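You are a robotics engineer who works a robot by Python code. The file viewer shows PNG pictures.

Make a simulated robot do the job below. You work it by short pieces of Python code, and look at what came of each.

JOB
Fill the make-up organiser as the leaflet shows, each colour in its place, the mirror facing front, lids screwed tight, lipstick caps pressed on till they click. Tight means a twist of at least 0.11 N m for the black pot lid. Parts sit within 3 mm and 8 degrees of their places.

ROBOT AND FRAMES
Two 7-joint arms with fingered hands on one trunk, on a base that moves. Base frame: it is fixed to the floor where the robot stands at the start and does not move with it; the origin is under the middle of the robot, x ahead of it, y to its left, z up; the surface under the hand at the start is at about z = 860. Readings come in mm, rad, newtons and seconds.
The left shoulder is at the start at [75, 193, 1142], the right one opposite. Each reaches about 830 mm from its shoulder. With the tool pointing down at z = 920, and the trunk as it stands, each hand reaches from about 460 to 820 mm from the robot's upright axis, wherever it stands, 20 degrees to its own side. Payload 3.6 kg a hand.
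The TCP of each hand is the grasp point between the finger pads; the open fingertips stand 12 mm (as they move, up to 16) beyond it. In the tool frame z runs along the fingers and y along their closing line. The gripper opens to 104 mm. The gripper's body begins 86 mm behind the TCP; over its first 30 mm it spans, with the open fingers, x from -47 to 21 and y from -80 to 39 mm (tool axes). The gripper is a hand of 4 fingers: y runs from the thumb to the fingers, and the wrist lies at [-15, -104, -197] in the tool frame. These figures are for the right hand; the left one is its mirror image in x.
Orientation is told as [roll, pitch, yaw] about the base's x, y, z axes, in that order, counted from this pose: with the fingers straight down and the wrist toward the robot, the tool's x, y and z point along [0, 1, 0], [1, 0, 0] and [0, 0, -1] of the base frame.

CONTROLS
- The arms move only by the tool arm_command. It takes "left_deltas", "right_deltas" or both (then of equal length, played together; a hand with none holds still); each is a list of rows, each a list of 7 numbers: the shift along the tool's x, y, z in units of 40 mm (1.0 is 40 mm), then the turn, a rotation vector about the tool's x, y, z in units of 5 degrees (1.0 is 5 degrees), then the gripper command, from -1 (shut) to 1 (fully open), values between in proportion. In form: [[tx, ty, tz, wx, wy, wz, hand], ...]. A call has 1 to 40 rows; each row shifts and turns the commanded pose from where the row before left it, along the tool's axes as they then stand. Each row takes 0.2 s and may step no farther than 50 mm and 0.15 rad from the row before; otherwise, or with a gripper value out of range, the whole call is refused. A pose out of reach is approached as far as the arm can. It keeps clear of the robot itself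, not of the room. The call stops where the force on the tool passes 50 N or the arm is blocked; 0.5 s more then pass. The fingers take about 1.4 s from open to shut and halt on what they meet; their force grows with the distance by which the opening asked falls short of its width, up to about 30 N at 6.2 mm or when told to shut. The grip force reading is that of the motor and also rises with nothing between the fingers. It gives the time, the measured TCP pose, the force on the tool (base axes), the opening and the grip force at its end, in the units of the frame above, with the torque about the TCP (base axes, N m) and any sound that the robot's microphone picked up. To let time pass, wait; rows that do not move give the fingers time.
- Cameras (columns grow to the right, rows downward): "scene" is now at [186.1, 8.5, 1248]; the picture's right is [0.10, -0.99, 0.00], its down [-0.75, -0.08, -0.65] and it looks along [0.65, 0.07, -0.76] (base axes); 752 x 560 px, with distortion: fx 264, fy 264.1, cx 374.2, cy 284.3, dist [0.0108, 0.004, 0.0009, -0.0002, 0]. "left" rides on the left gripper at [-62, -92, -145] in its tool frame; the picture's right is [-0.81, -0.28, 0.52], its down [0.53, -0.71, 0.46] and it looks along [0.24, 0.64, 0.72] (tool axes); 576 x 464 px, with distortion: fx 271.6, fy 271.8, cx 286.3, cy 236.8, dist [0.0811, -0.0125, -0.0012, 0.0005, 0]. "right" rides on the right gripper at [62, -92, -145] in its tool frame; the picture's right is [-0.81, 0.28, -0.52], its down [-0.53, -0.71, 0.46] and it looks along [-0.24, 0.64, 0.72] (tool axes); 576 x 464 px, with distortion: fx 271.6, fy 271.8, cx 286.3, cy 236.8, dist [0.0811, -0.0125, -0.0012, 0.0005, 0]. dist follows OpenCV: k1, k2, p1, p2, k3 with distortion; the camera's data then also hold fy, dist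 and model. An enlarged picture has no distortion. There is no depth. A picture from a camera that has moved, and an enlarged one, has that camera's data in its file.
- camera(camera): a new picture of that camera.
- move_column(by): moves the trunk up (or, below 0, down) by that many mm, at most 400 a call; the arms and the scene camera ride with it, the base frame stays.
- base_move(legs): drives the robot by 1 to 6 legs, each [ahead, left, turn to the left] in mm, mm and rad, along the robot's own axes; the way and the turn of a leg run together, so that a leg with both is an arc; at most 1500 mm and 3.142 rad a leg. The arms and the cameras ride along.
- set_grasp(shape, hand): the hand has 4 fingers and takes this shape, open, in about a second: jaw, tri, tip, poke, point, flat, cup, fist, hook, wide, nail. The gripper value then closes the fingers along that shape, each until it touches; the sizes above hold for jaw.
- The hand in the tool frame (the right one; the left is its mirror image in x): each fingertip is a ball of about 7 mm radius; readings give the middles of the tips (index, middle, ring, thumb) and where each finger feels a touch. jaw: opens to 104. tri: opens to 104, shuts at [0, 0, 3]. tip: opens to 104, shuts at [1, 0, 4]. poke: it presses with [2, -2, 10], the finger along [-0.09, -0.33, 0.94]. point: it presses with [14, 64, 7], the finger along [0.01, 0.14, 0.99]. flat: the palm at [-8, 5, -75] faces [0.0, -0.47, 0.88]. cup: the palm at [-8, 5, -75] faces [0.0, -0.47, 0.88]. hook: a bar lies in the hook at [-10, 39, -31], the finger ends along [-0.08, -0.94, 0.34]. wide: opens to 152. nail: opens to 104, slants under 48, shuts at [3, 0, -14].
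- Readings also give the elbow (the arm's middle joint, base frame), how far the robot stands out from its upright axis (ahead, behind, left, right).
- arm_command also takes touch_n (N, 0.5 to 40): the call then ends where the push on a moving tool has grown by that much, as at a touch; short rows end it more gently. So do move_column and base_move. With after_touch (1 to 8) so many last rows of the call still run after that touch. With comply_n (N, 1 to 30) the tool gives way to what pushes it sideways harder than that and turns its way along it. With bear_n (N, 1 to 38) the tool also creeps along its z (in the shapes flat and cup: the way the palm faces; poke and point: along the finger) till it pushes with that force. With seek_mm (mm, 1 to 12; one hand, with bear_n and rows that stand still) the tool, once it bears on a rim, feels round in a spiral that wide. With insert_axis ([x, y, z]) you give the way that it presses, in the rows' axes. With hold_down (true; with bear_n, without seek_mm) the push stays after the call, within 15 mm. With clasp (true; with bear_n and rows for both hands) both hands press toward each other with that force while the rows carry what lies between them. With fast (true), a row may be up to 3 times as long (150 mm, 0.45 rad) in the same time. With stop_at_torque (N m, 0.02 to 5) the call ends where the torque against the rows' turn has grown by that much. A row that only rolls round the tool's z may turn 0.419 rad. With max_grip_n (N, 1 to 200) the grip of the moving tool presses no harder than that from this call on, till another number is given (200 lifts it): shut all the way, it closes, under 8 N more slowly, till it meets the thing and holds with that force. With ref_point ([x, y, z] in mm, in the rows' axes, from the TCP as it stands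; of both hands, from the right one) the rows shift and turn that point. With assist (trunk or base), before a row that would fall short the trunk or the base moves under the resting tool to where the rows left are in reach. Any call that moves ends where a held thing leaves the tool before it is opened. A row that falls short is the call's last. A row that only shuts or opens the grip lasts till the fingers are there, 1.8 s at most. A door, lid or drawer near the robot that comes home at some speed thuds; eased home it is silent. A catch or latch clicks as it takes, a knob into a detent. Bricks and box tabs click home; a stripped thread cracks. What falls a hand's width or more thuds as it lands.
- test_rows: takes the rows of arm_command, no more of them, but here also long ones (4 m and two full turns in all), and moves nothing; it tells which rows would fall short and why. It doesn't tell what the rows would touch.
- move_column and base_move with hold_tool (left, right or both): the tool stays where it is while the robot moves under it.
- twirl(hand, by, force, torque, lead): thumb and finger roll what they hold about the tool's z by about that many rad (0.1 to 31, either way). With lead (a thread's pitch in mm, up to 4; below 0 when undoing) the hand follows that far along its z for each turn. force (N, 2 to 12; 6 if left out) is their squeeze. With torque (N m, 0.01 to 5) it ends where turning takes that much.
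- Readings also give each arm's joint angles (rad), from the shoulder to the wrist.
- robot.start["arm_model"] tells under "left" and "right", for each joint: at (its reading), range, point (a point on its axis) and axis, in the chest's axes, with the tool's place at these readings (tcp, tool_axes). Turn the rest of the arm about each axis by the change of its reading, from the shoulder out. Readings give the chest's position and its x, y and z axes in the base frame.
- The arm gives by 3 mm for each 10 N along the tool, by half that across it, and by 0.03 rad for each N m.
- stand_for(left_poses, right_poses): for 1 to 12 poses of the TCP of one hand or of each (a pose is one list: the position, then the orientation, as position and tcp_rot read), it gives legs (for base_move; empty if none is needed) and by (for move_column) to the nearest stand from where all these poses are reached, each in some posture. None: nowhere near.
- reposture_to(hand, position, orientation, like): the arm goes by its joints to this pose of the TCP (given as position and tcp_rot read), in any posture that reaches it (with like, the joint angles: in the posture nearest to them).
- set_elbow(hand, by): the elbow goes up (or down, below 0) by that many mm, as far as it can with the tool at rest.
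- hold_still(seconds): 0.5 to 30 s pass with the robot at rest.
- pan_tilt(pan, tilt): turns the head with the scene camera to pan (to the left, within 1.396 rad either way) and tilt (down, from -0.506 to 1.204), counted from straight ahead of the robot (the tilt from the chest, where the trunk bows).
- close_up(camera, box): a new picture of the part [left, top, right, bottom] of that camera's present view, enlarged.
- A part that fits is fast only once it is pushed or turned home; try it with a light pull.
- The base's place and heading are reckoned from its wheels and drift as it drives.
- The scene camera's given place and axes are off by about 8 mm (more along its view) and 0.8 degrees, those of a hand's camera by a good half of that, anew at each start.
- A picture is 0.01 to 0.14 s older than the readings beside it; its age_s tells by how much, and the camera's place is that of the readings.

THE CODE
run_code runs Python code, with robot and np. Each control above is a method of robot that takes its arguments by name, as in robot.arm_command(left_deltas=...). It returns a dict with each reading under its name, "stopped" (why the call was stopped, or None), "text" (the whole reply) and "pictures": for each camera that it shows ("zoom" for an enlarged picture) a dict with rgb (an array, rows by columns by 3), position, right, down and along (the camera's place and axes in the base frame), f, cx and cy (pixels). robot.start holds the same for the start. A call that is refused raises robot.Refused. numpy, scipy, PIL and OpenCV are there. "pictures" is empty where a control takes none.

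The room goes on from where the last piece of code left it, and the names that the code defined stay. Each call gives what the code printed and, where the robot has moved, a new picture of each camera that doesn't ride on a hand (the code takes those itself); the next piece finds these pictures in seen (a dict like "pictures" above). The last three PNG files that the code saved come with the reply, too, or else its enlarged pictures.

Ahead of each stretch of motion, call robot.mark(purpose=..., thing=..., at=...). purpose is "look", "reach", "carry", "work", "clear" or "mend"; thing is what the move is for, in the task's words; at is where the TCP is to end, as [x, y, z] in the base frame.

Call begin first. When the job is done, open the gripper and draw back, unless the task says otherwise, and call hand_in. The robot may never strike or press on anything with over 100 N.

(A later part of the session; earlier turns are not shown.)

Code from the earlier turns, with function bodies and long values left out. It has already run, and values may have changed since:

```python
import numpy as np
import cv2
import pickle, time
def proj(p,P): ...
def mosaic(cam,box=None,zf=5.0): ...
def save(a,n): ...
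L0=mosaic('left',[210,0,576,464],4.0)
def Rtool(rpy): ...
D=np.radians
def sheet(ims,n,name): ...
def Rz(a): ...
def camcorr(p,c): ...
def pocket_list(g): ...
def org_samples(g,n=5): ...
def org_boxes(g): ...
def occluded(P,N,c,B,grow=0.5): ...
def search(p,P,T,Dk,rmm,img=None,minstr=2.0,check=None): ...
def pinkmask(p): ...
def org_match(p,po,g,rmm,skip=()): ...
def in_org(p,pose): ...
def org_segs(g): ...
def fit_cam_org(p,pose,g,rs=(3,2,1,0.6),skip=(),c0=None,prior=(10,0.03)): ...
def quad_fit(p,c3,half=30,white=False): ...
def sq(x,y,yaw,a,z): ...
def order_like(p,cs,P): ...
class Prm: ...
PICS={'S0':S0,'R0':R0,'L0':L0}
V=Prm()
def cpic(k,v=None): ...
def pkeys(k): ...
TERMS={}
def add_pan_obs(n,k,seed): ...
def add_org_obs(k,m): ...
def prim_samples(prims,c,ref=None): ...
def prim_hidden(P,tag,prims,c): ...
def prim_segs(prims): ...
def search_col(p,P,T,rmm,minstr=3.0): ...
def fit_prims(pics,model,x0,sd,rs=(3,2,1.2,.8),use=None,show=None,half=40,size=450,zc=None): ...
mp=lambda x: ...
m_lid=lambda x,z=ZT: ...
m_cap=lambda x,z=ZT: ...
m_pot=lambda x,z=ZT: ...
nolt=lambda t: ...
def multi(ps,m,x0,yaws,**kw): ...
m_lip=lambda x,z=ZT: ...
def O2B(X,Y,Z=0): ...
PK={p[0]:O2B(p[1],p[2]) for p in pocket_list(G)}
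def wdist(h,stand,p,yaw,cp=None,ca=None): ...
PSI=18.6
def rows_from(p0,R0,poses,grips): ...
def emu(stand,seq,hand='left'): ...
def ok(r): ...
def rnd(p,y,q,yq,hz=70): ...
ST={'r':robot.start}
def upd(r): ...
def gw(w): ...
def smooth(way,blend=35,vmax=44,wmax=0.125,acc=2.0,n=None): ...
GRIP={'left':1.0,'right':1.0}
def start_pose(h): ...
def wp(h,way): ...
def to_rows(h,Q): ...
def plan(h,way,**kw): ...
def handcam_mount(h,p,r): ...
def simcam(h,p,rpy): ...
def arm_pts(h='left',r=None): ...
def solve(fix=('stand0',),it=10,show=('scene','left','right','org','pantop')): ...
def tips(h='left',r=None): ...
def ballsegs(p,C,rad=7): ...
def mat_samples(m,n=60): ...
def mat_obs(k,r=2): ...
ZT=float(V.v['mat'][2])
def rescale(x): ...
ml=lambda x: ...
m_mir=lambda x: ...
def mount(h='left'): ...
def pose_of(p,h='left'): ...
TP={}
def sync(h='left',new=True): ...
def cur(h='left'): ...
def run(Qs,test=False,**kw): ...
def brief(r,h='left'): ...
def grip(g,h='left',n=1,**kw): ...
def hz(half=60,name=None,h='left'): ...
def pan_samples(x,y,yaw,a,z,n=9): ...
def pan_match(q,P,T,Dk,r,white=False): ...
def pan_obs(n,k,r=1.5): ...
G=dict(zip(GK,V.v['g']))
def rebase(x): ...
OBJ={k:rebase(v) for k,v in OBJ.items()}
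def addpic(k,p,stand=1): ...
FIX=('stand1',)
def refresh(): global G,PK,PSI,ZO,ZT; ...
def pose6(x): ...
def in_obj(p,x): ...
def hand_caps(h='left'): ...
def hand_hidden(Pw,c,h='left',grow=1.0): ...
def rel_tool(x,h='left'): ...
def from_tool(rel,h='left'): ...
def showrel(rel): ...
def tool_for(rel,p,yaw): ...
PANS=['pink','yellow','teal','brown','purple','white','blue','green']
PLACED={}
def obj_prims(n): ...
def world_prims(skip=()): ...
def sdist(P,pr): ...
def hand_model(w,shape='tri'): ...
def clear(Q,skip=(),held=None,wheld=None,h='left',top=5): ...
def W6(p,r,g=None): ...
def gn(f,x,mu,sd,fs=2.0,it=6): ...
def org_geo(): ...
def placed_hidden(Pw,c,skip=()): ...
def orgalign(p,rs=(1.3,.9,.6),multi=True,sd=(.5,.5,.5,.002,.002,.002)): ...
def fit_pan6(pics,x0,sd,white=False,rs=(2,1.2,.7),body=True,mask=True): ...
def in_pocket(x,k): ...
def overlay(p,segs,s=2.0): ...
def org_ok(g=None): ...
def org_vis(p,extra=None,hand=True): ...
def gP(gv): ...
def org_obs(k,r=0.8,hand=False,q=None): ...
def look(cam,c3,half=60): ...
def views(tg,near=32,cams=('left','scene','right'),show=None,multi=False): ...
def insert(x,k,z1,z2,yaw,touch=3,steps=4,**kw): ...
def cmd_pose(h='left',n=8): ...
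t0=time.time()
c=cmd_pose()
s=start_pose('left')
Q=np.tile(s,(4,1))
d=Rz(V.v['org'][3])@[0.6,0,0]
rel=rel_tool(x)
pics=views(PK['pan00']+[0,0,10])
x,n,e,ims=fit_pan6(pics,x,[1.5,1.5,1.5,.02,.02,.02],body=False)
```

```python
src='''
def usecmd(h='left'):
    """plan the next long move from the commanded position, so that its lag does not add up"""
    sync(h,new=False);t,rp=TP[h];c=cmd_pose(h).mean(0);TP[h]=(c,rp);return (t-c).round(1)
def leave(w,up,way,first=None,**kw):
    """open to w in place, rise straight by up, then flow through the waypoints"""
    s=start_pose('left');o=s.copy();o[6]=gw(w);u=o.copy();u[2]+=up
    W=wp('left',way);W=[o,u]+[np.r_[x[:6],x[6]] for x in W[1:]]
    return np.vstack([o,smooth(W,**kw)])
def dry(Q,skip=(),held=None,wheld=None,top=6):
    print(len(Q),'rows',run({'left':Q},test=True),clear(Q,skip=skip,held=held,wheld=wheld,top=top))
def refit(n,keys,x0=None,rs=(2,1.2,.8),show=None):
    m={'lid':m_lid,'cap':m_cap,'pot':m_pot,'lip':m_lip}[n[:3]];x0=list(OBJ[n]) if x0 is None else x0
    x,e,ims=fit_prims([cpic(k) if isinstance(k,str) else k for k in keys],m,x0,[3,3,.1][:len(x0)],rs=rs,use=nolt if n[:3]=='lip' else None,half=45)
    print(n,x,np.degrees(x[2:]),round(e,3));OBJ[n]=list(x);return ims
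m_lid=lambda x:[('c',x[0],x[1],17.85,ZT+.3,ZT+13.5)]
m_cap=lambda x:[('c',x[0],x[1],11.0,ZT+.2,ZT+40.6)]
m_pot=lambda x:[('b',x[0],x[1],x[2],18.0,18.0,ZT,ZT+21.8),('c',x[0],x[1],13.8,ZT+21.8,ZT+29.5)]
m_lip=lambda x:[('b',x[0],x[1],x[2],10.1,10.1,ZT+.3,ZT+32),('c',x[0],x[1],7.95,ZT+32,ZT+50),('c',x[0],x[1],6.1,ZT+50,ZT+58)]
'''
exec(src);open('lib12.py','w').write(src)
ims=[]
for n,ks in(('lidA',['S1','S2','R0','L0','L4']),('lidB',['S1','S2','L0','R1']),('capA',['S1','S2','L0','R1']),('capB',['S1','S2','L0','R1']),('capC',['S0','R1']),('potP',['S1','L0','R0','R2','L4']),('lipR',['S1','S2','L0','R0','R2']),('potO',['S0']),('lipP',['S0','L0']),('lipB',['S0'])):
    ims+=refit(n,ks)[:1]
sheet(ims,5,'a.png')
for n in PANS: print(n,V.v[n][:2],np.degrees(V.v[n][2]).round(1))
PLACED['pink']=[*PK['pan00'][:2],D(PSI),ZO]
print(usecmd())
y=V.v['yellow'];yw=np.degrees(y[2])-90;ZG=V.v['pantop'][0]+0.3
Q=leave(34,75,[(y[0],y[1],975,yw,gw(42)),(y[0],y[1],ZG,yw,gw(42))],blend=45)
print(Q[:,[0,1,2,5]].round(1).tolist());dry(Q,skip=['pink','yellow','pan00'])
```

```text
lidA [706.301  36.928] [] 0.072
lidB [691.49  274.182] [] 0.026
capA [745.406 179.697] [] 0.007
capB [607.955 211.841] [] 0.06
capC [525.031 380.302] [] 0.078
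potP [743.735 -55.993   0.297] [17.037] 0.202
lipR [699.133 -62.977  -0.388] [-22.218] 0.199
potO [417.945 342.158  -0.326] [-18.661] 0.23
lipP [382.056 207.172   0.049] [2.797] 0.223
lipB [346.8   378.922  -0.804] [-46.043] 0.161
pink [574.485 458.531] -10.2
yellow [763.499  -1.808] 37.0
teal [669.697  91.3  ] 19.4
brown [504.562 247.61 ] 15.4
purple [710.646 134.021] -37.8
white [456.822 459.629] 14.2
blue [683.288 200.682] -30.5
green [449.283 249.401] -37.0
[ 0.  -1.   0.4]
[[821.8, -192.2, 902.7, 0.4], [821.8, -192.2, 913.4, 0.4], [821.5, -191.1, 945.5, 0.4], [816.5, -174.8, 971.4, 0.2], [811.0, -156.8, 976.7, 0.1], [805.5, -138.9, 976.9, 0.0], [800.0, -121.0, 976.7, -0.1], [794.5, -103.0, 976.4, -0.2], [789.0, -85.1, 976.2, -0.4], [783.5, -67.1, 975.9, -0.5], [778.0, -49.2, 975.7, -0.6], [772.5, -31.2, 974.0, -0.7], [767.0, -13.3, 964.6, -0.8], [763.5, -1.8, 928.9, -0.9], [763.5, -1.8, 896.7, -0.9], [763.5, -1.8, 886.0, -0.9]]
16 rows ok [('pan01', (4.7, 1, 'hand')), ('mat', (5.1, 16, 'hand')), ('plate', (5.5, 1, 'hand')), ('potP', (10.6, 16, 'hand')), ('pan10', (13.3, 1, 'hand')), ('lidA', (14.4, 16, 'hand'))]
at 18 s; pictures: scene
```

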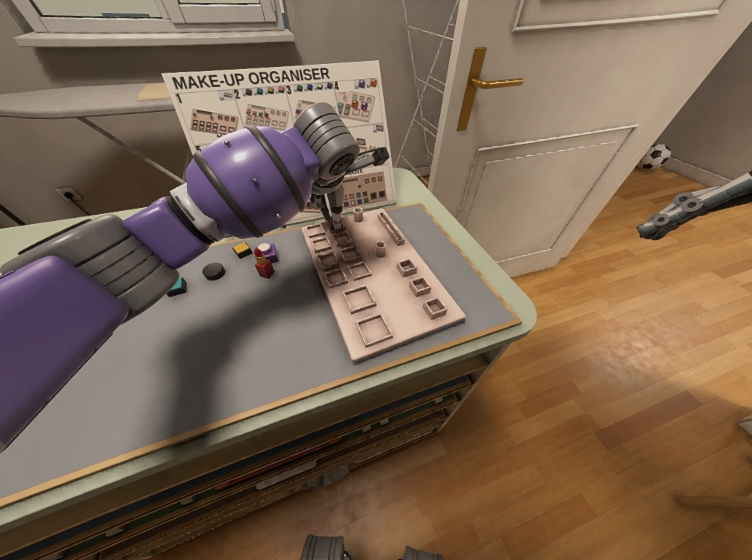

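```python
def release(w,thing):
    robot.mark(purpose='clear',thing=thing,at=[*map(float,cur()[0])]);return grip(gw(w))
def up_way(up,way):
    s=start_pose('left');return [(s[0],s[1],s[2]+up,np.degrees(s[5]),None,tuple(s[3:5]))]+list(way)
def fl(p): return [round(float(a),1) for a in p]
release(34,'pink eyeshadow pan')
usecmd()
Q=plan('left',up_way(72,[(y[0],y[1],975,yw,gw(42)),(y[0],y[1],ZG,yw,gw(42))]),blend=45,acc=2.5)
robot.mark(purpose='reach',thing='yellow eyeshadow pan',at=fl(Q[-1,:3]))
r=run({'left':Q})
def check_placed(n,k,show=None,cams=('scene','right')):
    pics=views(PK[k]+[0,0,10],cams=cams)
    x,nn,e,ims=fit_pan6(pics,np.r_[PK[k],0,0,D(PSI)],[1.5,1.5,1.5,.05,.05,.05],white=n=='white',body=False);print(n,nn,e,end=' ');in_pocket(x,k);return ims
def at_pan(n):
    z=look('left',[*V.v[n][:2],ZT+8],32)
    x,nn,e,ims=fit_pan6([z],np.r_[V.v[n][:2],ZT,0,0,V.v[n][2]],[3,3,.3,.001,.001,.03],white=n=='white',rs=(3,2,1.2,.7))
    print(n,'seen at',x[:3],np.degrees(x[5]),nn,e,'map',V.v[n][:2]);showrel(rel_tool(x));return x,ims
ims=check_placed('pink','pan00');x,im2=at_pan('yellow');sheet(ims+im2,3,'a.png')
```

```text
t 19.7 stop: None | left F [0.4, 0.0, 0.1] T [0.02, -0.01, 0.03] w 33.7 gf 0.1 tips [[-9.5, 24.0, 3.4], [9.1, 23.1, 4.1], [25.0, -8.0, -57.3], [0.5, -25.8, 3.5]]
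    {'left_mean force': [-0.15, -0.26, 0.28], 'right_mean force': [0.0, 0.04, -0.02]}
    true [ 821.9 -193.   902.7] [-2.23  0.09 21.04] off the aim by [ 0.1 -0.8  0. ] [0.01 0.03 0.02] rows 1 elbow [544.2, 19.8, 1040.9] q [1.7, 0.447, -1.08, 1.436, 0.539, -1.627, 1.307]
t 23.3 stop: None | left F [0.3, 0.0, 0.2] T [-0.02, 0.03, 0.01] w 40.2 gf 0.0 tips [[-9.2, 28.1, 3.4], [8.9, 26.7, 3.4], [25.1, -6.7, -55.4], [-0.7, -29.5, 2.6]]
    true [763.3  -0.7 886.2] [ -0.19  -0.1  -52.95] off the aim by [-0.2  1.1  0.2] [-0.19 -0.1   0.09] rows 16 elbow [441.1, 193.1, 1054.5] q [1.431, 1.079, -0.805, 1.497, 1.569, -1.131, -0.517]
   scene [ 0.1  0.   0.2 -0.   0.   0.1] 497 0.023
   right [ 0.  -0.1 -0.1 -0.2 -0.1 -0.1] 531 0.052
pink [52, 52] 0.059 against pan00 : X,Y,Z [-0.52 -0.46 -0.04] tilt [ 0.42 -1.03] yaw 0.05
yellow seen at [765.694  -2.935 870.418] 37.04809763115462 [72] 0.023 map [763.499  -1.808]
in hand: at [ 0.66  3.18 15.8 ] turned [ 0.1  -0.18 89.99]
at 23 s; pictures: scene, a.png
```

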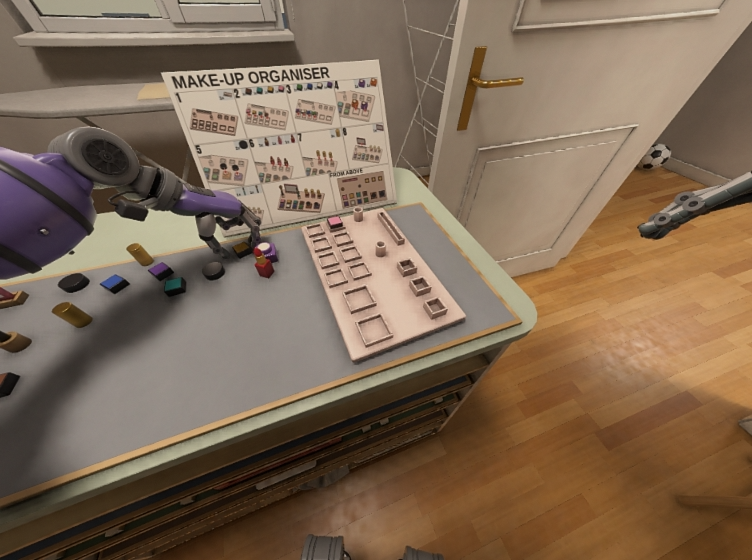

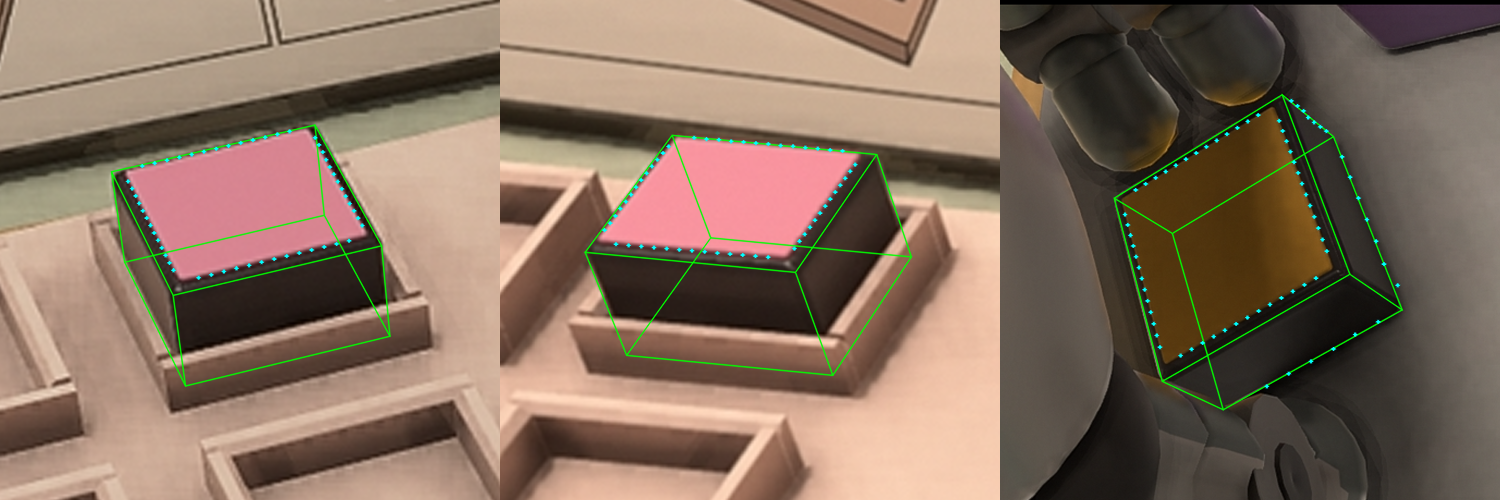

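```python
src='''
def pan_obs(n,k,r=1.5):
    f=lambda v:pan_samples(*v[n],v['pantop'][1],v['pantop'][0])
    m=pan_match(cpic(k),*f(V.v),r,n=='white')
    if m is None or len(m[0])<14: TERMS.pop((n,k),None); return 0
    idx,tgt,nn,sc=m
    def res(v):
        r=((proj(cpic(k,v),f(v)[0][idx])-tgt)*nn).sum(1)/sc/0.3; return r-0.8*r.mean()
    TERMS[n,k]=(pkeys(k)+[n,'pantop'],res);return len(idx)
'''
exec(src);open('lib13.py','w').write(src)
L6=addpic('L6',mosaic('left',[190,60,576,464],3.0));save(L6['rgb'],'a.png')
for kk in [k for k in TERMS if k[0] in PANS]: pan_obs(*kk,r=1.0)
print(pan_obs('yellow','L6',3),pan_obs('teal','L6',3),mat_obs('L6',3),org_obs('L6',2.0,hand=True))
solve(fix=FIX,it=6,show=('scene','left','right','org','pantop','mat','yellow','jL6'));refresh()
print(pan_obs('yellow','L6',1),pan_obs('teal','L6',1),mat_obs('L6',1),org_obs('L6',.8,hand=True))
solve(fix=FIX,it=4,show=('scene','left','right','org','pantop','mat','yellow'));refresh()
for k in PICS: print(k,V.v['j'+k]*[1,1,1,1e3,1e3,1e3])
save(overlay(in_org(cpic('L6'),V.v['org']),org_segs(G),1.2),'b.png')
```

```text
36 0 25 115
scene [ 1.641 -0.962  3.091 -0.003 -0.001 -0.005] +- [0.623 0.893 0.882 0.001 0.001 0.001]
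left [ 1.318  0.334  4.38   0.    -0.002 -0.005] +- [0.585 0.657 0.743 0.001 0.001 0.001]
right [-4.961 -1.359  5.192  0.01   0.001  0.001] +- [0.823 0.922 0.861 0.001 0.001 0.001]
org [ 687.713 -264.778  885.984    3.472] +- [0.459 0.345 1.005 0.001]
pantop [885.304  12.258] +- [1.003 0.039]
mat [613.372  16.739 870.026  -1.297 486.997 184.557] +- [0.418 0.349 1.005 0.001 0.515 0.198]
yellow [764.097  -2.803   0.645] +- [0.377 0.317 0.004]
jL6 [ 0.359  0.233 -0.411 -0.     0.001 -0.001] +- [0.315 0.339 0.299 0.001 0.001 0.001]
{}
36 0 25 119
scene [ 1.643 -0.976  3.089 -0.003 -0.001 -0.005] +- [0.623 0.893 0.882 0.001 0.001 0.001]
left [ 1.317  0.314  4.377  0.    -0.002 -0.005] +- [0.585 0.657 0.743 0.001 0.001 0.001]
right [-4.95  -1.37   5.188  0.01   0.001  0.001] +- [0.823 0.922 0.861 0.001 0.001 0.001]
org [ 687.731 -264.779  885.987    3.472] +- [0.459 0.345 1.005 0.001]
pantop [885.31   12.259] +- [1.003 0.039]
mat [613.388  16.742 870.03   -1.297 487.005 184.56 ] +- [0.417 0.349 1.005 0.001 0.515 0.198]
yellow [764.112  -2.802   0.645] +- [0.376 0.317 0.004]
{}
S0 [-0.136  0.189 -0.224  0.003  0.105  0.023]
R0 [ 0.199 -0.608  0.849  0.514  1.894  1.474]
L0 [-0.195  0.153 -0.27   0.534  1.205  0.537]
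L1 [ 0.157  0.261  0.008 -1.153  0.579  1.367]
S1 [-0.114  0.108 -0.119 -0.13   0.155  0.096]
R1 [ 0.007  0.53   0.191  1.164  1.367 -0.643]
L2 [-0.254  0.375 -0.037 -1.783 -0.956  0.044]
L3 [ 0.009 -0.23   0.451 -0.337 -1.451 -2.339]
S2 [ 0.224 -0.13   0.26  -0.021 -0.169 -0.123]
R2 [-0.114  0.048 -0.488 -0.045 -1.619 -0.237]
L4 [ 0.299 -0.291  0.612  2.613 -0.164  0.004]
L5 [-0.343 -0.483 -0.287  0.579 -0.472  0.477]
S3 [ 0.043 -0.176  0.097  0.001 -0.136 -0.258]
R3 [-0.218 -0.006 -0.484 -0.031 -1.498 -0.392]
L6 [ 0.361  0.222 -0.419 -0.442  0.872 -0.813]
at 23 s; pictures: a.png, b.png
```

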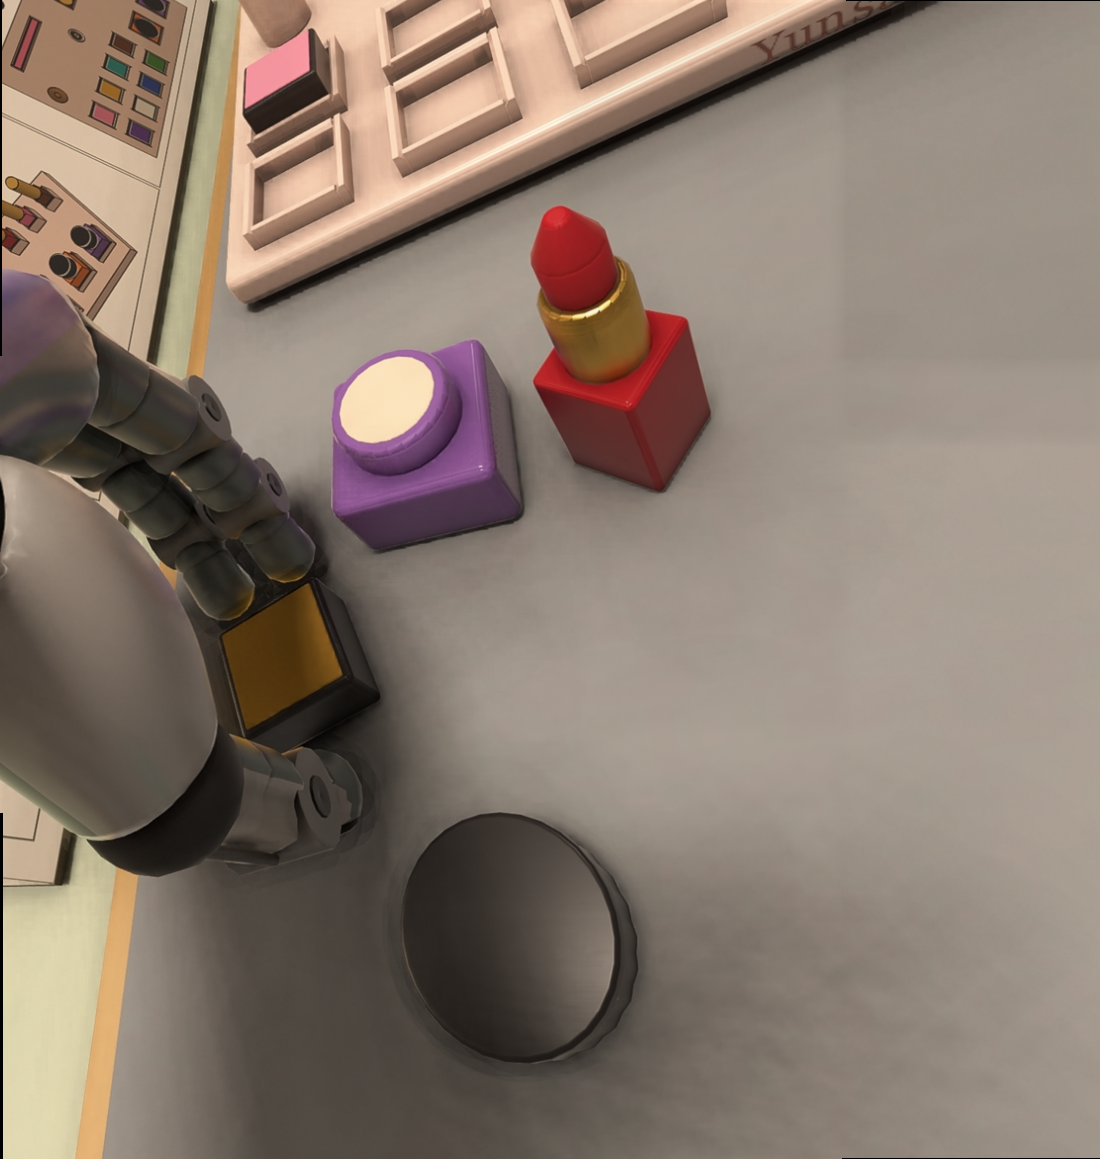

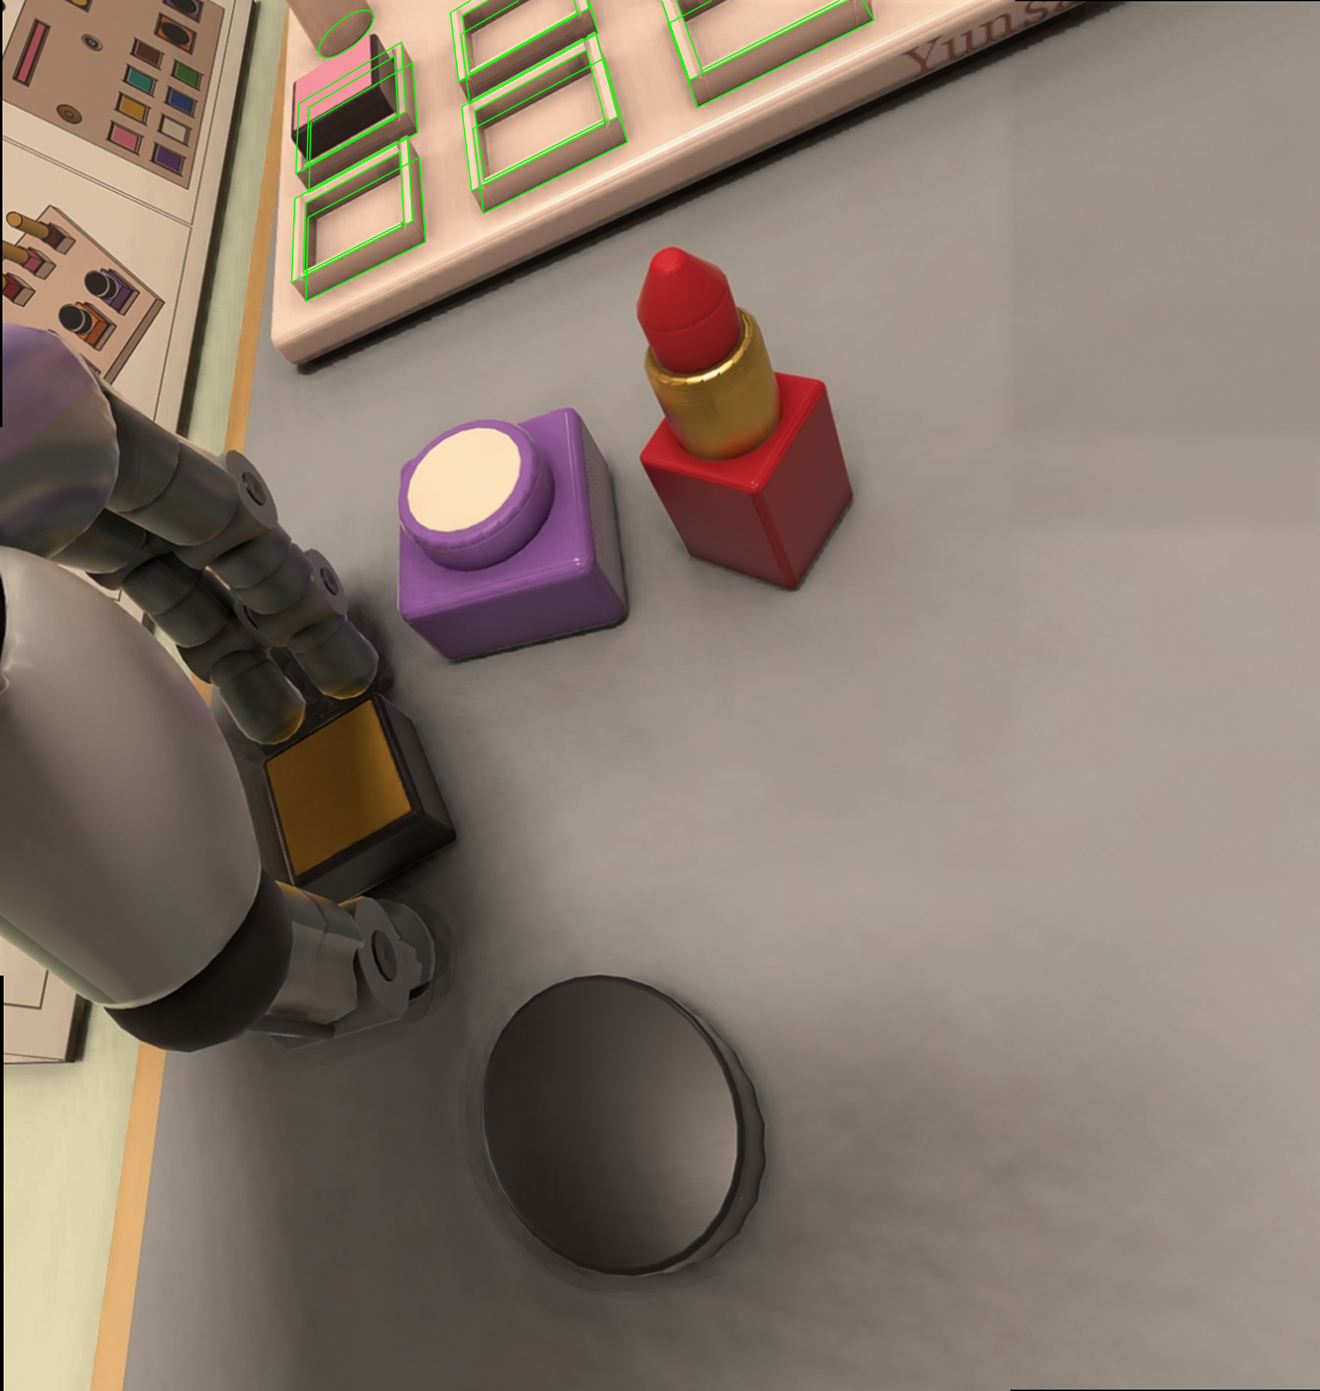

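```python
src='''
def close_on(p,yaw,w0,thing,force=10,dy=-1.0):
    s=start_pose('left');yw=D(yaw);yw+=np.pi/2*np.round((s[5]-yw)/(np.pi/2))
    t=np.array(p,float)-Rtool([0,0,yw])@[0,dy,0];Q=np.tile(np.r_[t,0,0,yw,gw(w0)],(2,1));Q[1,6]=-1
    robot.mark(purpose='reach',thing=thing,at=fl(t));return run({'left':Q},max_grip_n=force)
def held_pan(n,x0,cams=('left','scene'),sd=(1.5,1.5,.3,.01,.01,.03)):
    pics=[z for z in (look(c,x0[:3]+[0,0,8],32) for c in cams) if z is not None]
    x,nn,e,ims=fit_pan6(pics,x0,sd,white=n=='white');print('held',nn,e,end=' ');rel=rel_tool(x);showrel(rel);return rel,ims
def pan0(n):
    s=start_pose('left');yw=V.v[n][2];yw+=np.pi/2*np.round((s[5]-yw)/(np.pi/2));return np.r_[V.v[n][:2],ZT,0,0,yw]
'''
exec(src);open('lib14.py','w').write(src)
PLACED['pink']=[*PK['pan00'][:2],D(PSI),ZO]
r=close_on([*V.v['yellow'][:2],ZT+16.3],np.degrees(V.v['yellow'][2]),35,'yellow eyeshadow pan')
rel,ims=held_pan('yellow',pan0('yellow'));sheet(ims,2,'a.png')
usecmd()
p,r6=tool_for(rel,PK['pan01']+[0,0,11],PSI-90)
Q=plan('left',up_way(82,[W6([p[0],p[1],968],r6),W6(p,r6)]),blend=38,acc=2.5)
print(Q[:,[0,1,2,5]].round(1).tolist());dry(Q[1:],skip=['yellow'],held=(19.5,16),wheld=28)
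```

```text
t 24.5 stop: None | left F [1.0, 0.6, 0.8] T [0.01, 0.0, 0.02] w 22.6 gf 10.0 tips [[-8.5, 17.2, 4.4], [9.1, 18.0, 4.1], [25.0, -6.2, -55.5], [-0.2, -21.4, 2.9]]
    {'left_touch': [[-8.1, 12.5, 3.4], [8.9, 11.9, 3.5], None, [-0.3, -16.2, 3.6]]}
    true [762.6  -4.2 885.9] [  0.06   0.13 -53.22] off the aim by [-2.2 -0.6 -0.4] [ 0.06  0.13 -0.18] rows 2 elbow [445.7, 189.6, 1053.5] q [1.438, 1.066, -0.808, 1.496, 1.559, -1.138, -0.513]
held [53, 66] 0.222 in hand: at [ 0.65 -1.67 14.92] turned [ 0.1   0.6  -0.94]
[[764.1, -4.6, 895.0, -0.9], [764.1, -4.6, 920.0, -0.9], [764.5, -14.2, 959.2, -0.9], [766.2, -53.5, 968.5, -1.0], [768.0, -95.1, 968.4, -1.1], [769.8, -136.7, 968.2, -1.1], [771.7, -178.3, 967.9, -1.2], [773.0, -209.4, 945.0, -1.2], [773.1, -211.4, 920.2, -1.2], [773.1, -211.4, 911.9, -1.2]]
9 rows ok [('pan01', (3.0, 9, 'hand')), ('potP', (8.0, 1, 'hand')), ('mat', (8.9, 1, 'hand')), ('plate', (9.7, 9, 'hand')), ('pan11', (10.9, 9, 'hand')), ('pan02', (13.0, 9, 'hand'))]
at 24 s; pictures: scene, a.png
```

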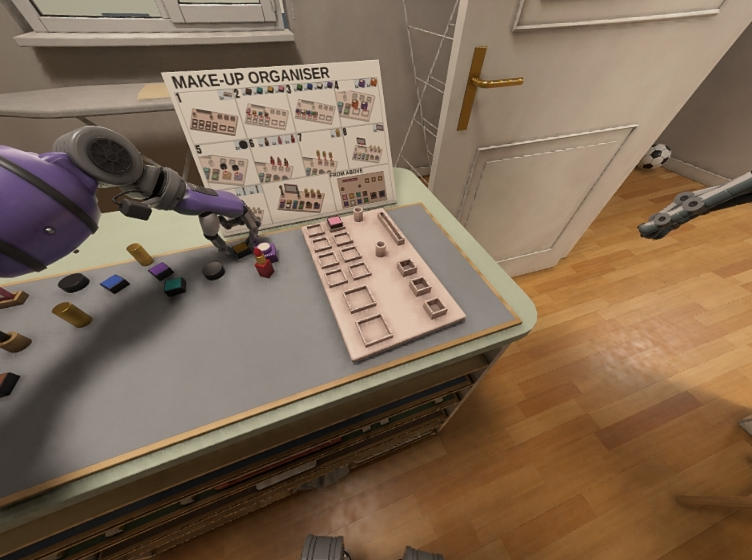

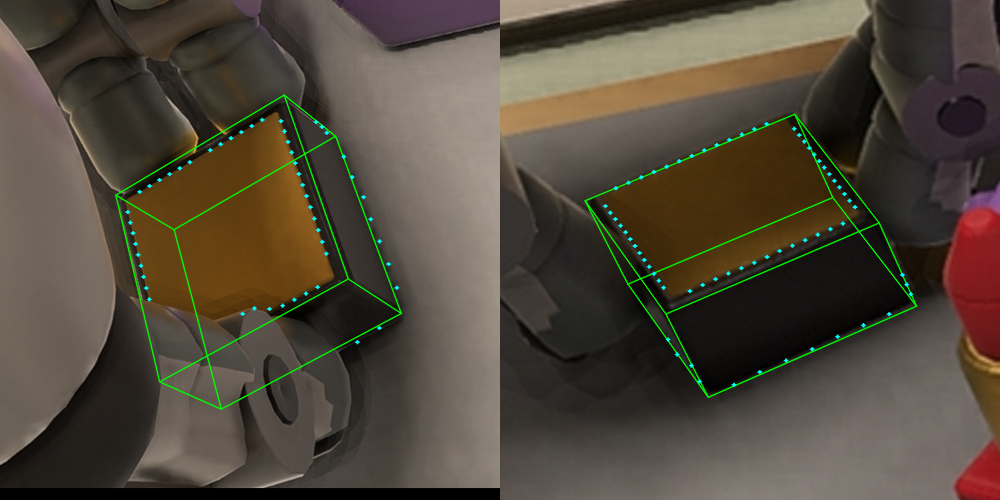

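```python
robot.mark(purpose='carry',thing='yellow eyeshadow pan',at=fl(p-[0,0,9]))
r=run({'left':Q})
def over(n,k,rel,sd=(1.5,1.5,1.0,.007,.007,.015),body=True):
    pics=views(PK[k]+[0,0,16]);x,nn,e,ims=fit_pan6(pics,from_tool(rel),sd,white=n=='white',body=body);print(nn,e,end=' ');showrel(rel_tool(x));in_pocket(x,k);return x,ims
x,ims=over('yellow','pan01',rel);sheet(ims,3,'a.png');print('lag',cur()[0]-cmd_pose().mean(0))
```

```text
t 26.9 stop: None | left F [0.2, -0.9, 0.0] T [0.0, 0.01, 0.01] w 20.7 gf 9.8 tips [[-9.1, 17.0, 5.6], [7.9, 17.7, 4.3], [24.4, -5.3, -67.1], [0.4, -20.5, 3.7]]
    {'left_touch': [[-8.7, 11.3, 5.3], [8.2, 13.1, 4.1], None, [-0.2, -14.6, 3.1]]}
    true [ 774.7 -211.3  912.8] [ -0.03  -0.65 -70.  ] off the aim by [1.6 0.1 0.9] [ 0.09 -0.05  0.1 ] rows 10 elbow [526.7, 70.0, 1044.1] q [1.667, 0.607, -0.944, 1.37, 1.429, -1.248, -0.466]
   left [-0.2  1.   0.2 -1.7  1.  -1.2] 234 0.023
   scene [ 0.1 -0.   0.1 -0.1 -0.1  0.1] 454 0.022
   right [ 0.  -0.   0.  -0.2 -0.1 -0. ] 450 0.048
[50, 65, 47] 0.095 in hand: at [ 1.88 -1.85 16.85] turned [ 0.78  0.78 -1.9 ]
against pan01 : X,Y,Z [-2.81  0.28  9.98] tilt [0.78 0.14] yaw -0.85
lag [0.962 0.364 1.39 ]
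at 27 s; pictures: scene, a.png
```

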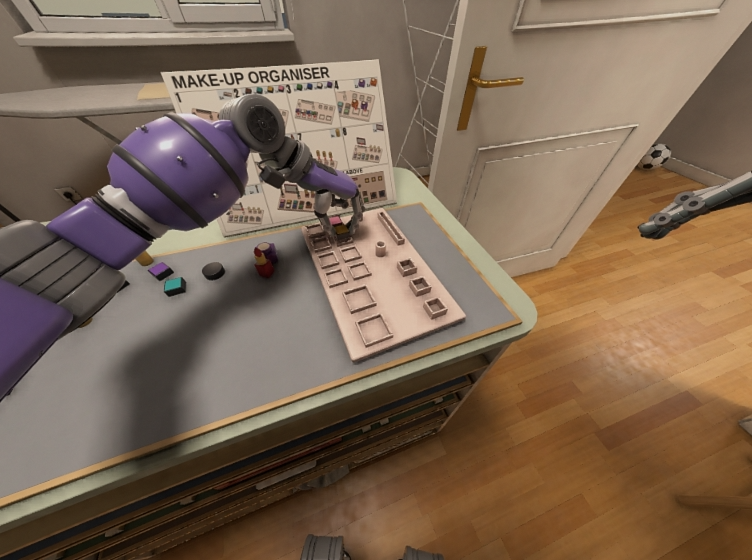

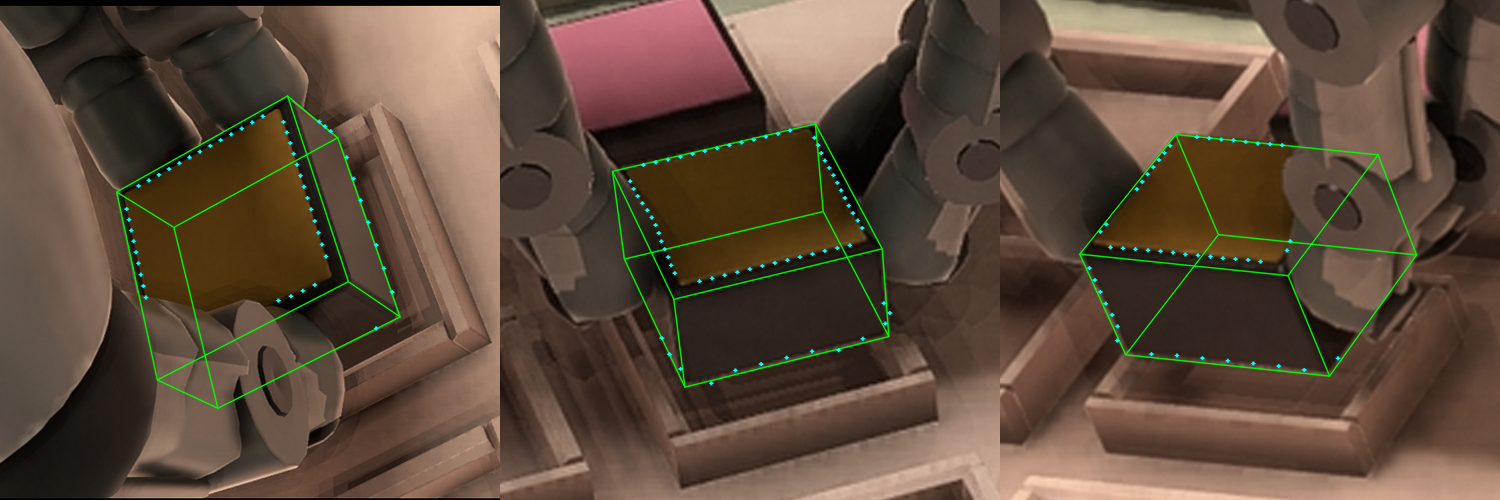

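```python
r,x=insert(x,'pan01',9.3,1.3,PSI-90,touch=5,steps=4,comply_n=2)
x,ims=over('yellow','pan01',rel_tool(x),body=False);sheet(ims,3,'a.png');print('lag',cur()[0]-cmd_pose().mean(0))
```

```text
t 28.2 stop: None | left F [0.1, 0.3, 1.8] T [-0.01, -0.02, 0.02] w 20.7 gf 10.3 tips [[-9.1, 17.0, 5.6], [7.9, 17.7, 4.3], [24.4, -5.3, -67.1], [0.4, -20.5, 3.7]]
    {'left_touch': [[-9.3, 12.6, 4.6], [9.8, 14.2, 5.8], None, [-0.4, -14.9, 2.3]]}
    true [ 773.  -212.1  904.8] [ -0.86  -0.72 -69.26] off the aim by [ 0.8 -0.3  0.6] [-0.05  0.04 -0.12] rows 4 elbow [531.9, 68.6, 1038.9] q [1.646, 0.611, -0.942, 1.377, 1.424, -1.236, -0.452]
against pan01 : X,Y,Z [-0.65  0.5   1.93] tilt [-0.05  0.03] yaw -0.12
   left [ 0.2 -0.2  0.7 -5.8  3.7  0.4] 151 0.073
   scene [ 0.1  0.   0.1 -0.  -0.   0.1] 443 0.021
   right [ 0.  -0.  -0.  -0.1 -0.1 -0. ] 445 0.048
[37, 52, 33] 0.107 in hand: at [ 0.87 -2.44 16.78] turned [ 1.21  0.44 -2.03]
against pan01 : X,Y,Z [ 0.38 -0.06  2.01] tilt [ 0.38 -0.31] yaw -0.25
lag [ 0.57  -0.531  1.909]
at 28 s; pictures: scene, a.png
```

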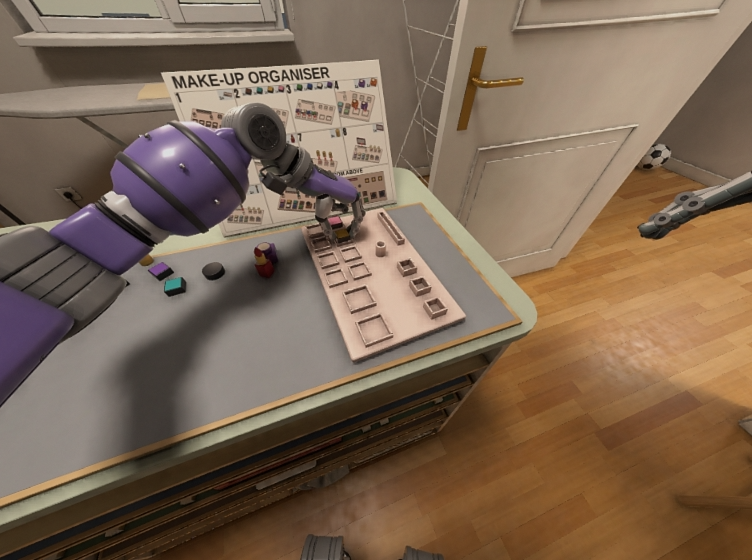

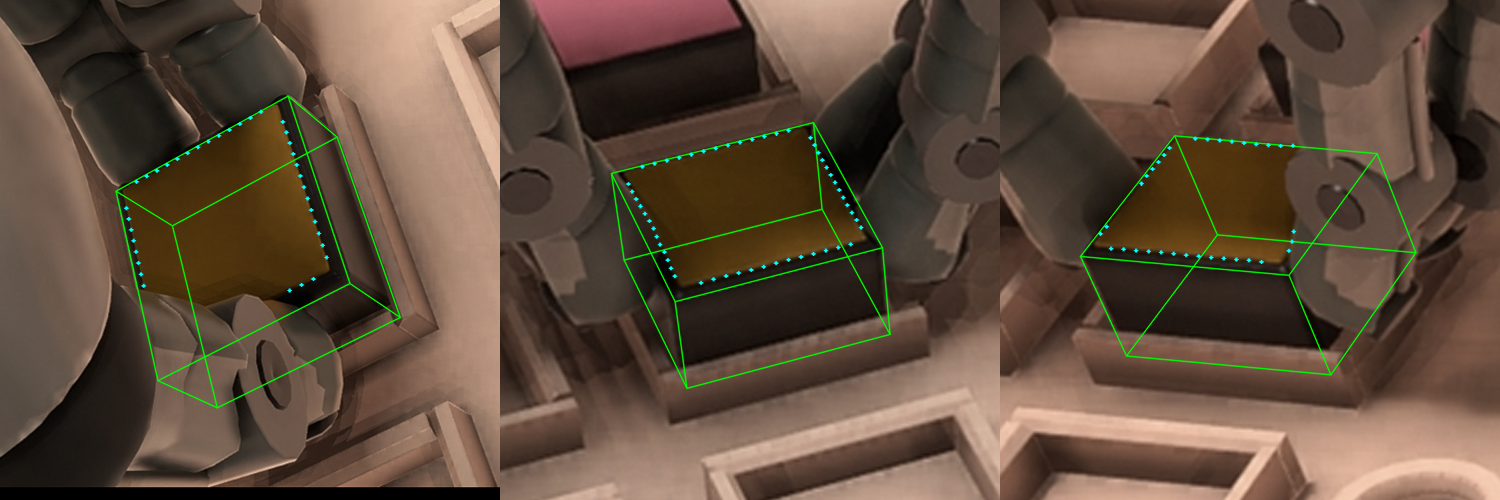

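```python
src='''
LC=[None,None]
def views(tg,near=32,cams=('left','scene','right'),show=None):
    out=[];ims=[]
    for cam in cams:
        if cam=='left':
            wide=camcorr(mosaic('left',[190,150,576,464],2.5),V.v['left']);sd=(.6,.6,.6,.002,.002,.002)
            starts=[np.zeros(6)]+([LC[0]] if LC[0] is not None else [])+[np.array([0,0,0,a,b,0]) for a,b in((.004,0),(-.004,0),(0,.004),(0,-.004))]
            best=None
            for c0 in starts:
                q,c,n,e,m=orgalign(camcorr(wide,c0),rs=(1.0,.7,.5),multi=False,sd=sd)
                (P,*_),B=org_geo();res=((proj(in_org(q,V.v['org']),P[m[0]])-m[1])*m[2]).sum(1)/m[3];sco=(abs(res)<.15).sum()
                if best is None or sco>best[0]*1.05: best=(sco,q,c+c0,n,e,m)
            _,q,c,n,e,m=best;LC[0]=c;n=(n,int(best[0]))
        else:
            wide=look(cam,O2B(-10,0,5)*.6+np.array(tg)*.4,125);q,c,n,e,m=orgalign(wide,rs=(1.0,.7,.5),multi=False,sd=(.3,.3,.3,.0006,.0006,.0006))
        print('  ',cam,(c*[1,1,1,1e3,1e3,1e3]).round(1),n,e)
        z=look(cam,tg,near)
        if z is None: continue
        z=camcorr(z,c);z['wide']=q;z['m']=m;out.append(z)
        if show: ims.append(cv2.resize(overlay(in_org(q,V.v['org']),org_segs(G),1.0),(750,560),interpolation=cv2.INTER_AREA))
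    if show: sheet(ims,3,show)
    return out
def reach(way,thing,up=72,blend=45,skip=(),go=True,least=3.0,acc=2.5,vmax=44,**kw):
    usecmd();Q=plan('left',up_way(up,way) if up else way,blend=blend,acc=acc,vmax=vmax)
    t=run({'left':Q},test=True);c=clear(Q,skip=skip,top=7,**kw);print(len(Q),'rows',t,c)
    if go and t=='ok' and c[0][1][0]>=least:
        robot.mark(purpose='carry' if 'held' in kw else 'reach',thing=thing,at=fl(Q[-1,:3]));return run({'left':Q})
    print('NOT MOVED');return None
def pan_goal(n,yaw,w=42):
    yw=np.degrees(V.v[n][2]);yw+=90*np.round((yaw-yw)/90);t=np.r_[V.v[n][:2],ZT+16.5]-Rtool([0,0,D(yw)])@[0,-1,0];return t,yw
'''
exec(src);open('lib15.py','w').write(src)
release(34,'yellow eyeshadow pan');PLACED['yellow']=[*PK['pan01'][:2],D(PSI),ZO]
t,yw=pan_goal('teal',-71)
r=reach([(t[0],t[1],975,yw,gw(42)),(*t,yw,gw(42))],'teal eyeshadow pan',skip=['yellow','teal','pan01'])
if r:
    ims=check_placed('yellow','pan01');x,im2=at_pan('teal');sheet(ims+im2,3,'a.png')
```

```text
t 29.5 stop: None | left F [-0.1, -0.8, 0.2] T [0.01, 0.0, 0.03] w 32.3 gf 0.2 tips [[-8.7, 23.9, 4.5], [7.7, 24.1, 3.6], [25.1, -7.4, -57.1], [0.7, -25.7, 2.3]]
    {'left_mean force': [0.15, -0.27, 0.89], 'right_mean force': [0.0, -0.15, -0.07]}
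    true [ 772.8 -213.4  902.9] [ -0.88  -0.63 -69.27] off the aim by [-0.2 -1.3 -1.9] [-0.02  0.09 -0.01] rows 1 elbow [531.9, 68.6, 1038.9] q [1.646, 0.609, -0.942, 1.375, 1.422, -1.236, -0.454]
13 rows ok [('pan11', (3.1, 1, 'hand')), ('lidA', (5.5, 13, 'hand')), ('mat', (6.0, 13, 'hand')), ('plate', (7.7, 1, 'hand')), ('pan02', (18.8, 1, 'hand')), ('pink', (19.1, 1, 'hand')), ('pan00', (20.2, 1, 'hand'))]
t 32.5 stop: None | left F [0.6, -0.5, 0.5] T [0.01, 0.03, 0.0] w 40.1 gf 0.0 tips [[-9.3, 28.3, 3.5], [8.6, 27.8, 3.7], [24.7, -7.4, -54.9], [-0.4, -28.0, 3.4]]
    true [669.8  89.1 888.1] [ -0.1   -0.04 -70.54] off the aim by [-1.  -0.4  1.6] [-0.1  -0.04  0.22] rows 13 elbow [364.9, 244.1, 1103.6] q [1.21, 1.414, -0.749, 1.58, 2.011, -1.166, -1.077]
   scene [ 0.1  0.   0.1 -0.1  0.   0.1] 502 0.02
   right [ 0.  -0.  -0.1 -0.2 -0.1 -0.1] 527 0.052
yellow [52, 52] 0.029 against pan01 : X,Y,Z [ 0.13 -0.4   0.01] tilt [ 0.38 -0.54] yaw 0.17
teal seen at [670.484  89.607 870.087] 19.382405168710317 [69] 0.022 map [670.466  90.463]
in hand: at [ 0.8  -0.25 18.  ] turned [ 0.04 -0.1  89.92]
at 33 s; pictures: scene, a.png
```

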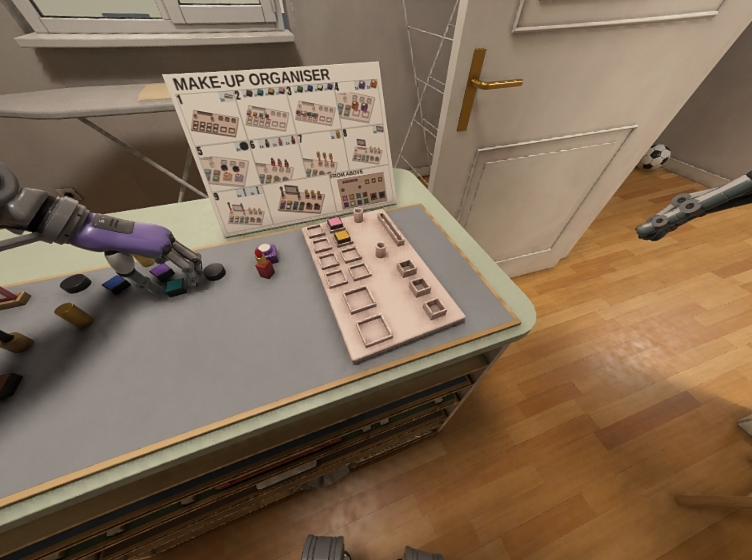

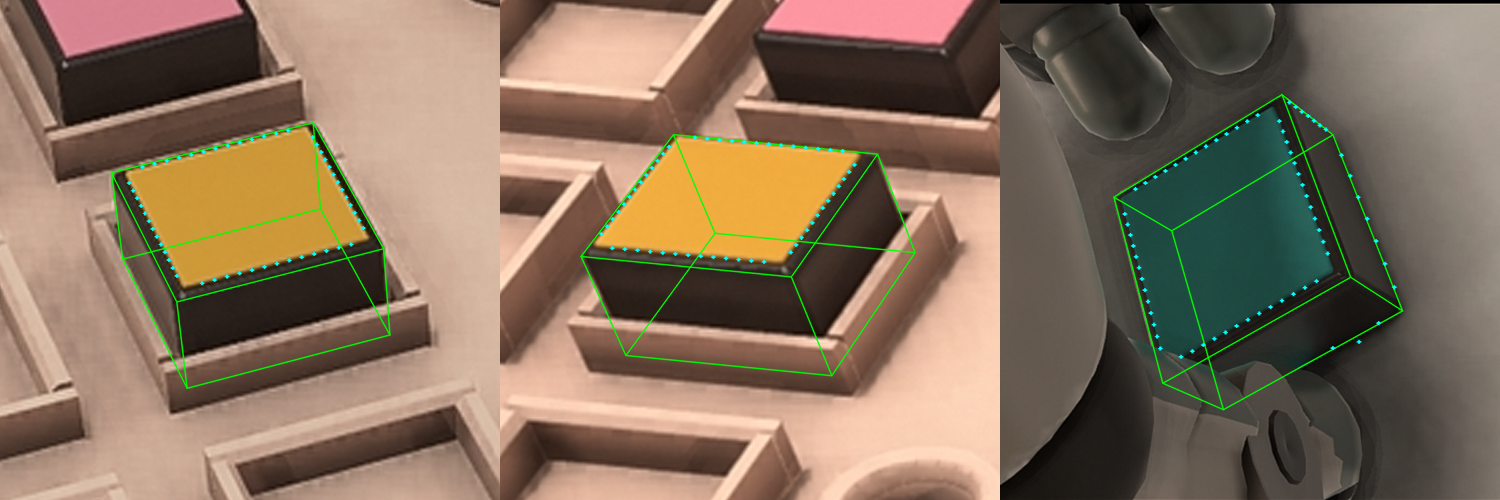

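```python
r=close_on([*x[:2],ZT+16.5],np.degrees(x[5]),35,'teal eyeshadow pan')
rel,ims=held_pan('teal',pan0('teal'))
def carry_pan(n,k,rel,yaw,via=(),up=82,zc=968,**kw):
    p,r6=tool_for(rel,PK[k]+[0,0,11.5],yaw)
    return reach(list(via)+[W6([p[0],p[1],zc],r6),W6(p,r6)],n+' eyeshadow pan',up=up,blend=38,skip=[n,k],held=(19.5,16),wheld=28,**kw)
r=carry_pan('teal','pan02',rel,PSI-90)
if r:
    x,im2=over('teal','pan02',rel);sheet(im2+ims,3,'a.png');print('lag',cur()[0]-cmd_pose().mean(0))
```

```text
t 34.2 stop: None | left F [-0.5, 0.0, -0.1] T [0.0, 0.02, 0.0] w 24.9 gf 10.3 tips [[-8.9, 18.5, 3.9], [9.2, 17.5, 4.1], [24.4, -6.8, -59.6], [0.3, -20.4, 2.5]]
    {'left_touch': [[-8.6, 13.0, 3.9], [8.5, 13.4, 3.7], None, [-0.2, -15.7, 3.3]]}
    true [669.6  89.5 886.9] [ -0.14  -0.01 -70.61] off the aim by [-1.2  0.8  0.4] [-0.14 -0.01  0.01] rows 2 elbow [364.9, 244.1, 1103.6] q [1.206, 1.414, -0.749, 1.58, 2.011, -1.162, -1.079]
held [48, 67] 0.131 in hand: at [ 0.86 -0.38 16.29] turned [ 0.4   0.33 -0.83]
13 rows ok [('mat', (1.7, 1, 'hand')), ('pan12', (10.8, 13, 'hand')), ('lidA', (11.0, 1, 'hand')), ('plate', (11.6, 13, 'hand')), ('b1', (12.9, 13, 'hand')), ('pan03', (13.4, 13, 'hand')), ('lipR', (13.8, 8, 'hand'))]
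NOT MOVED
at 34 s; pictures: scene, 598_zoom.png, 600_zoom.png
```

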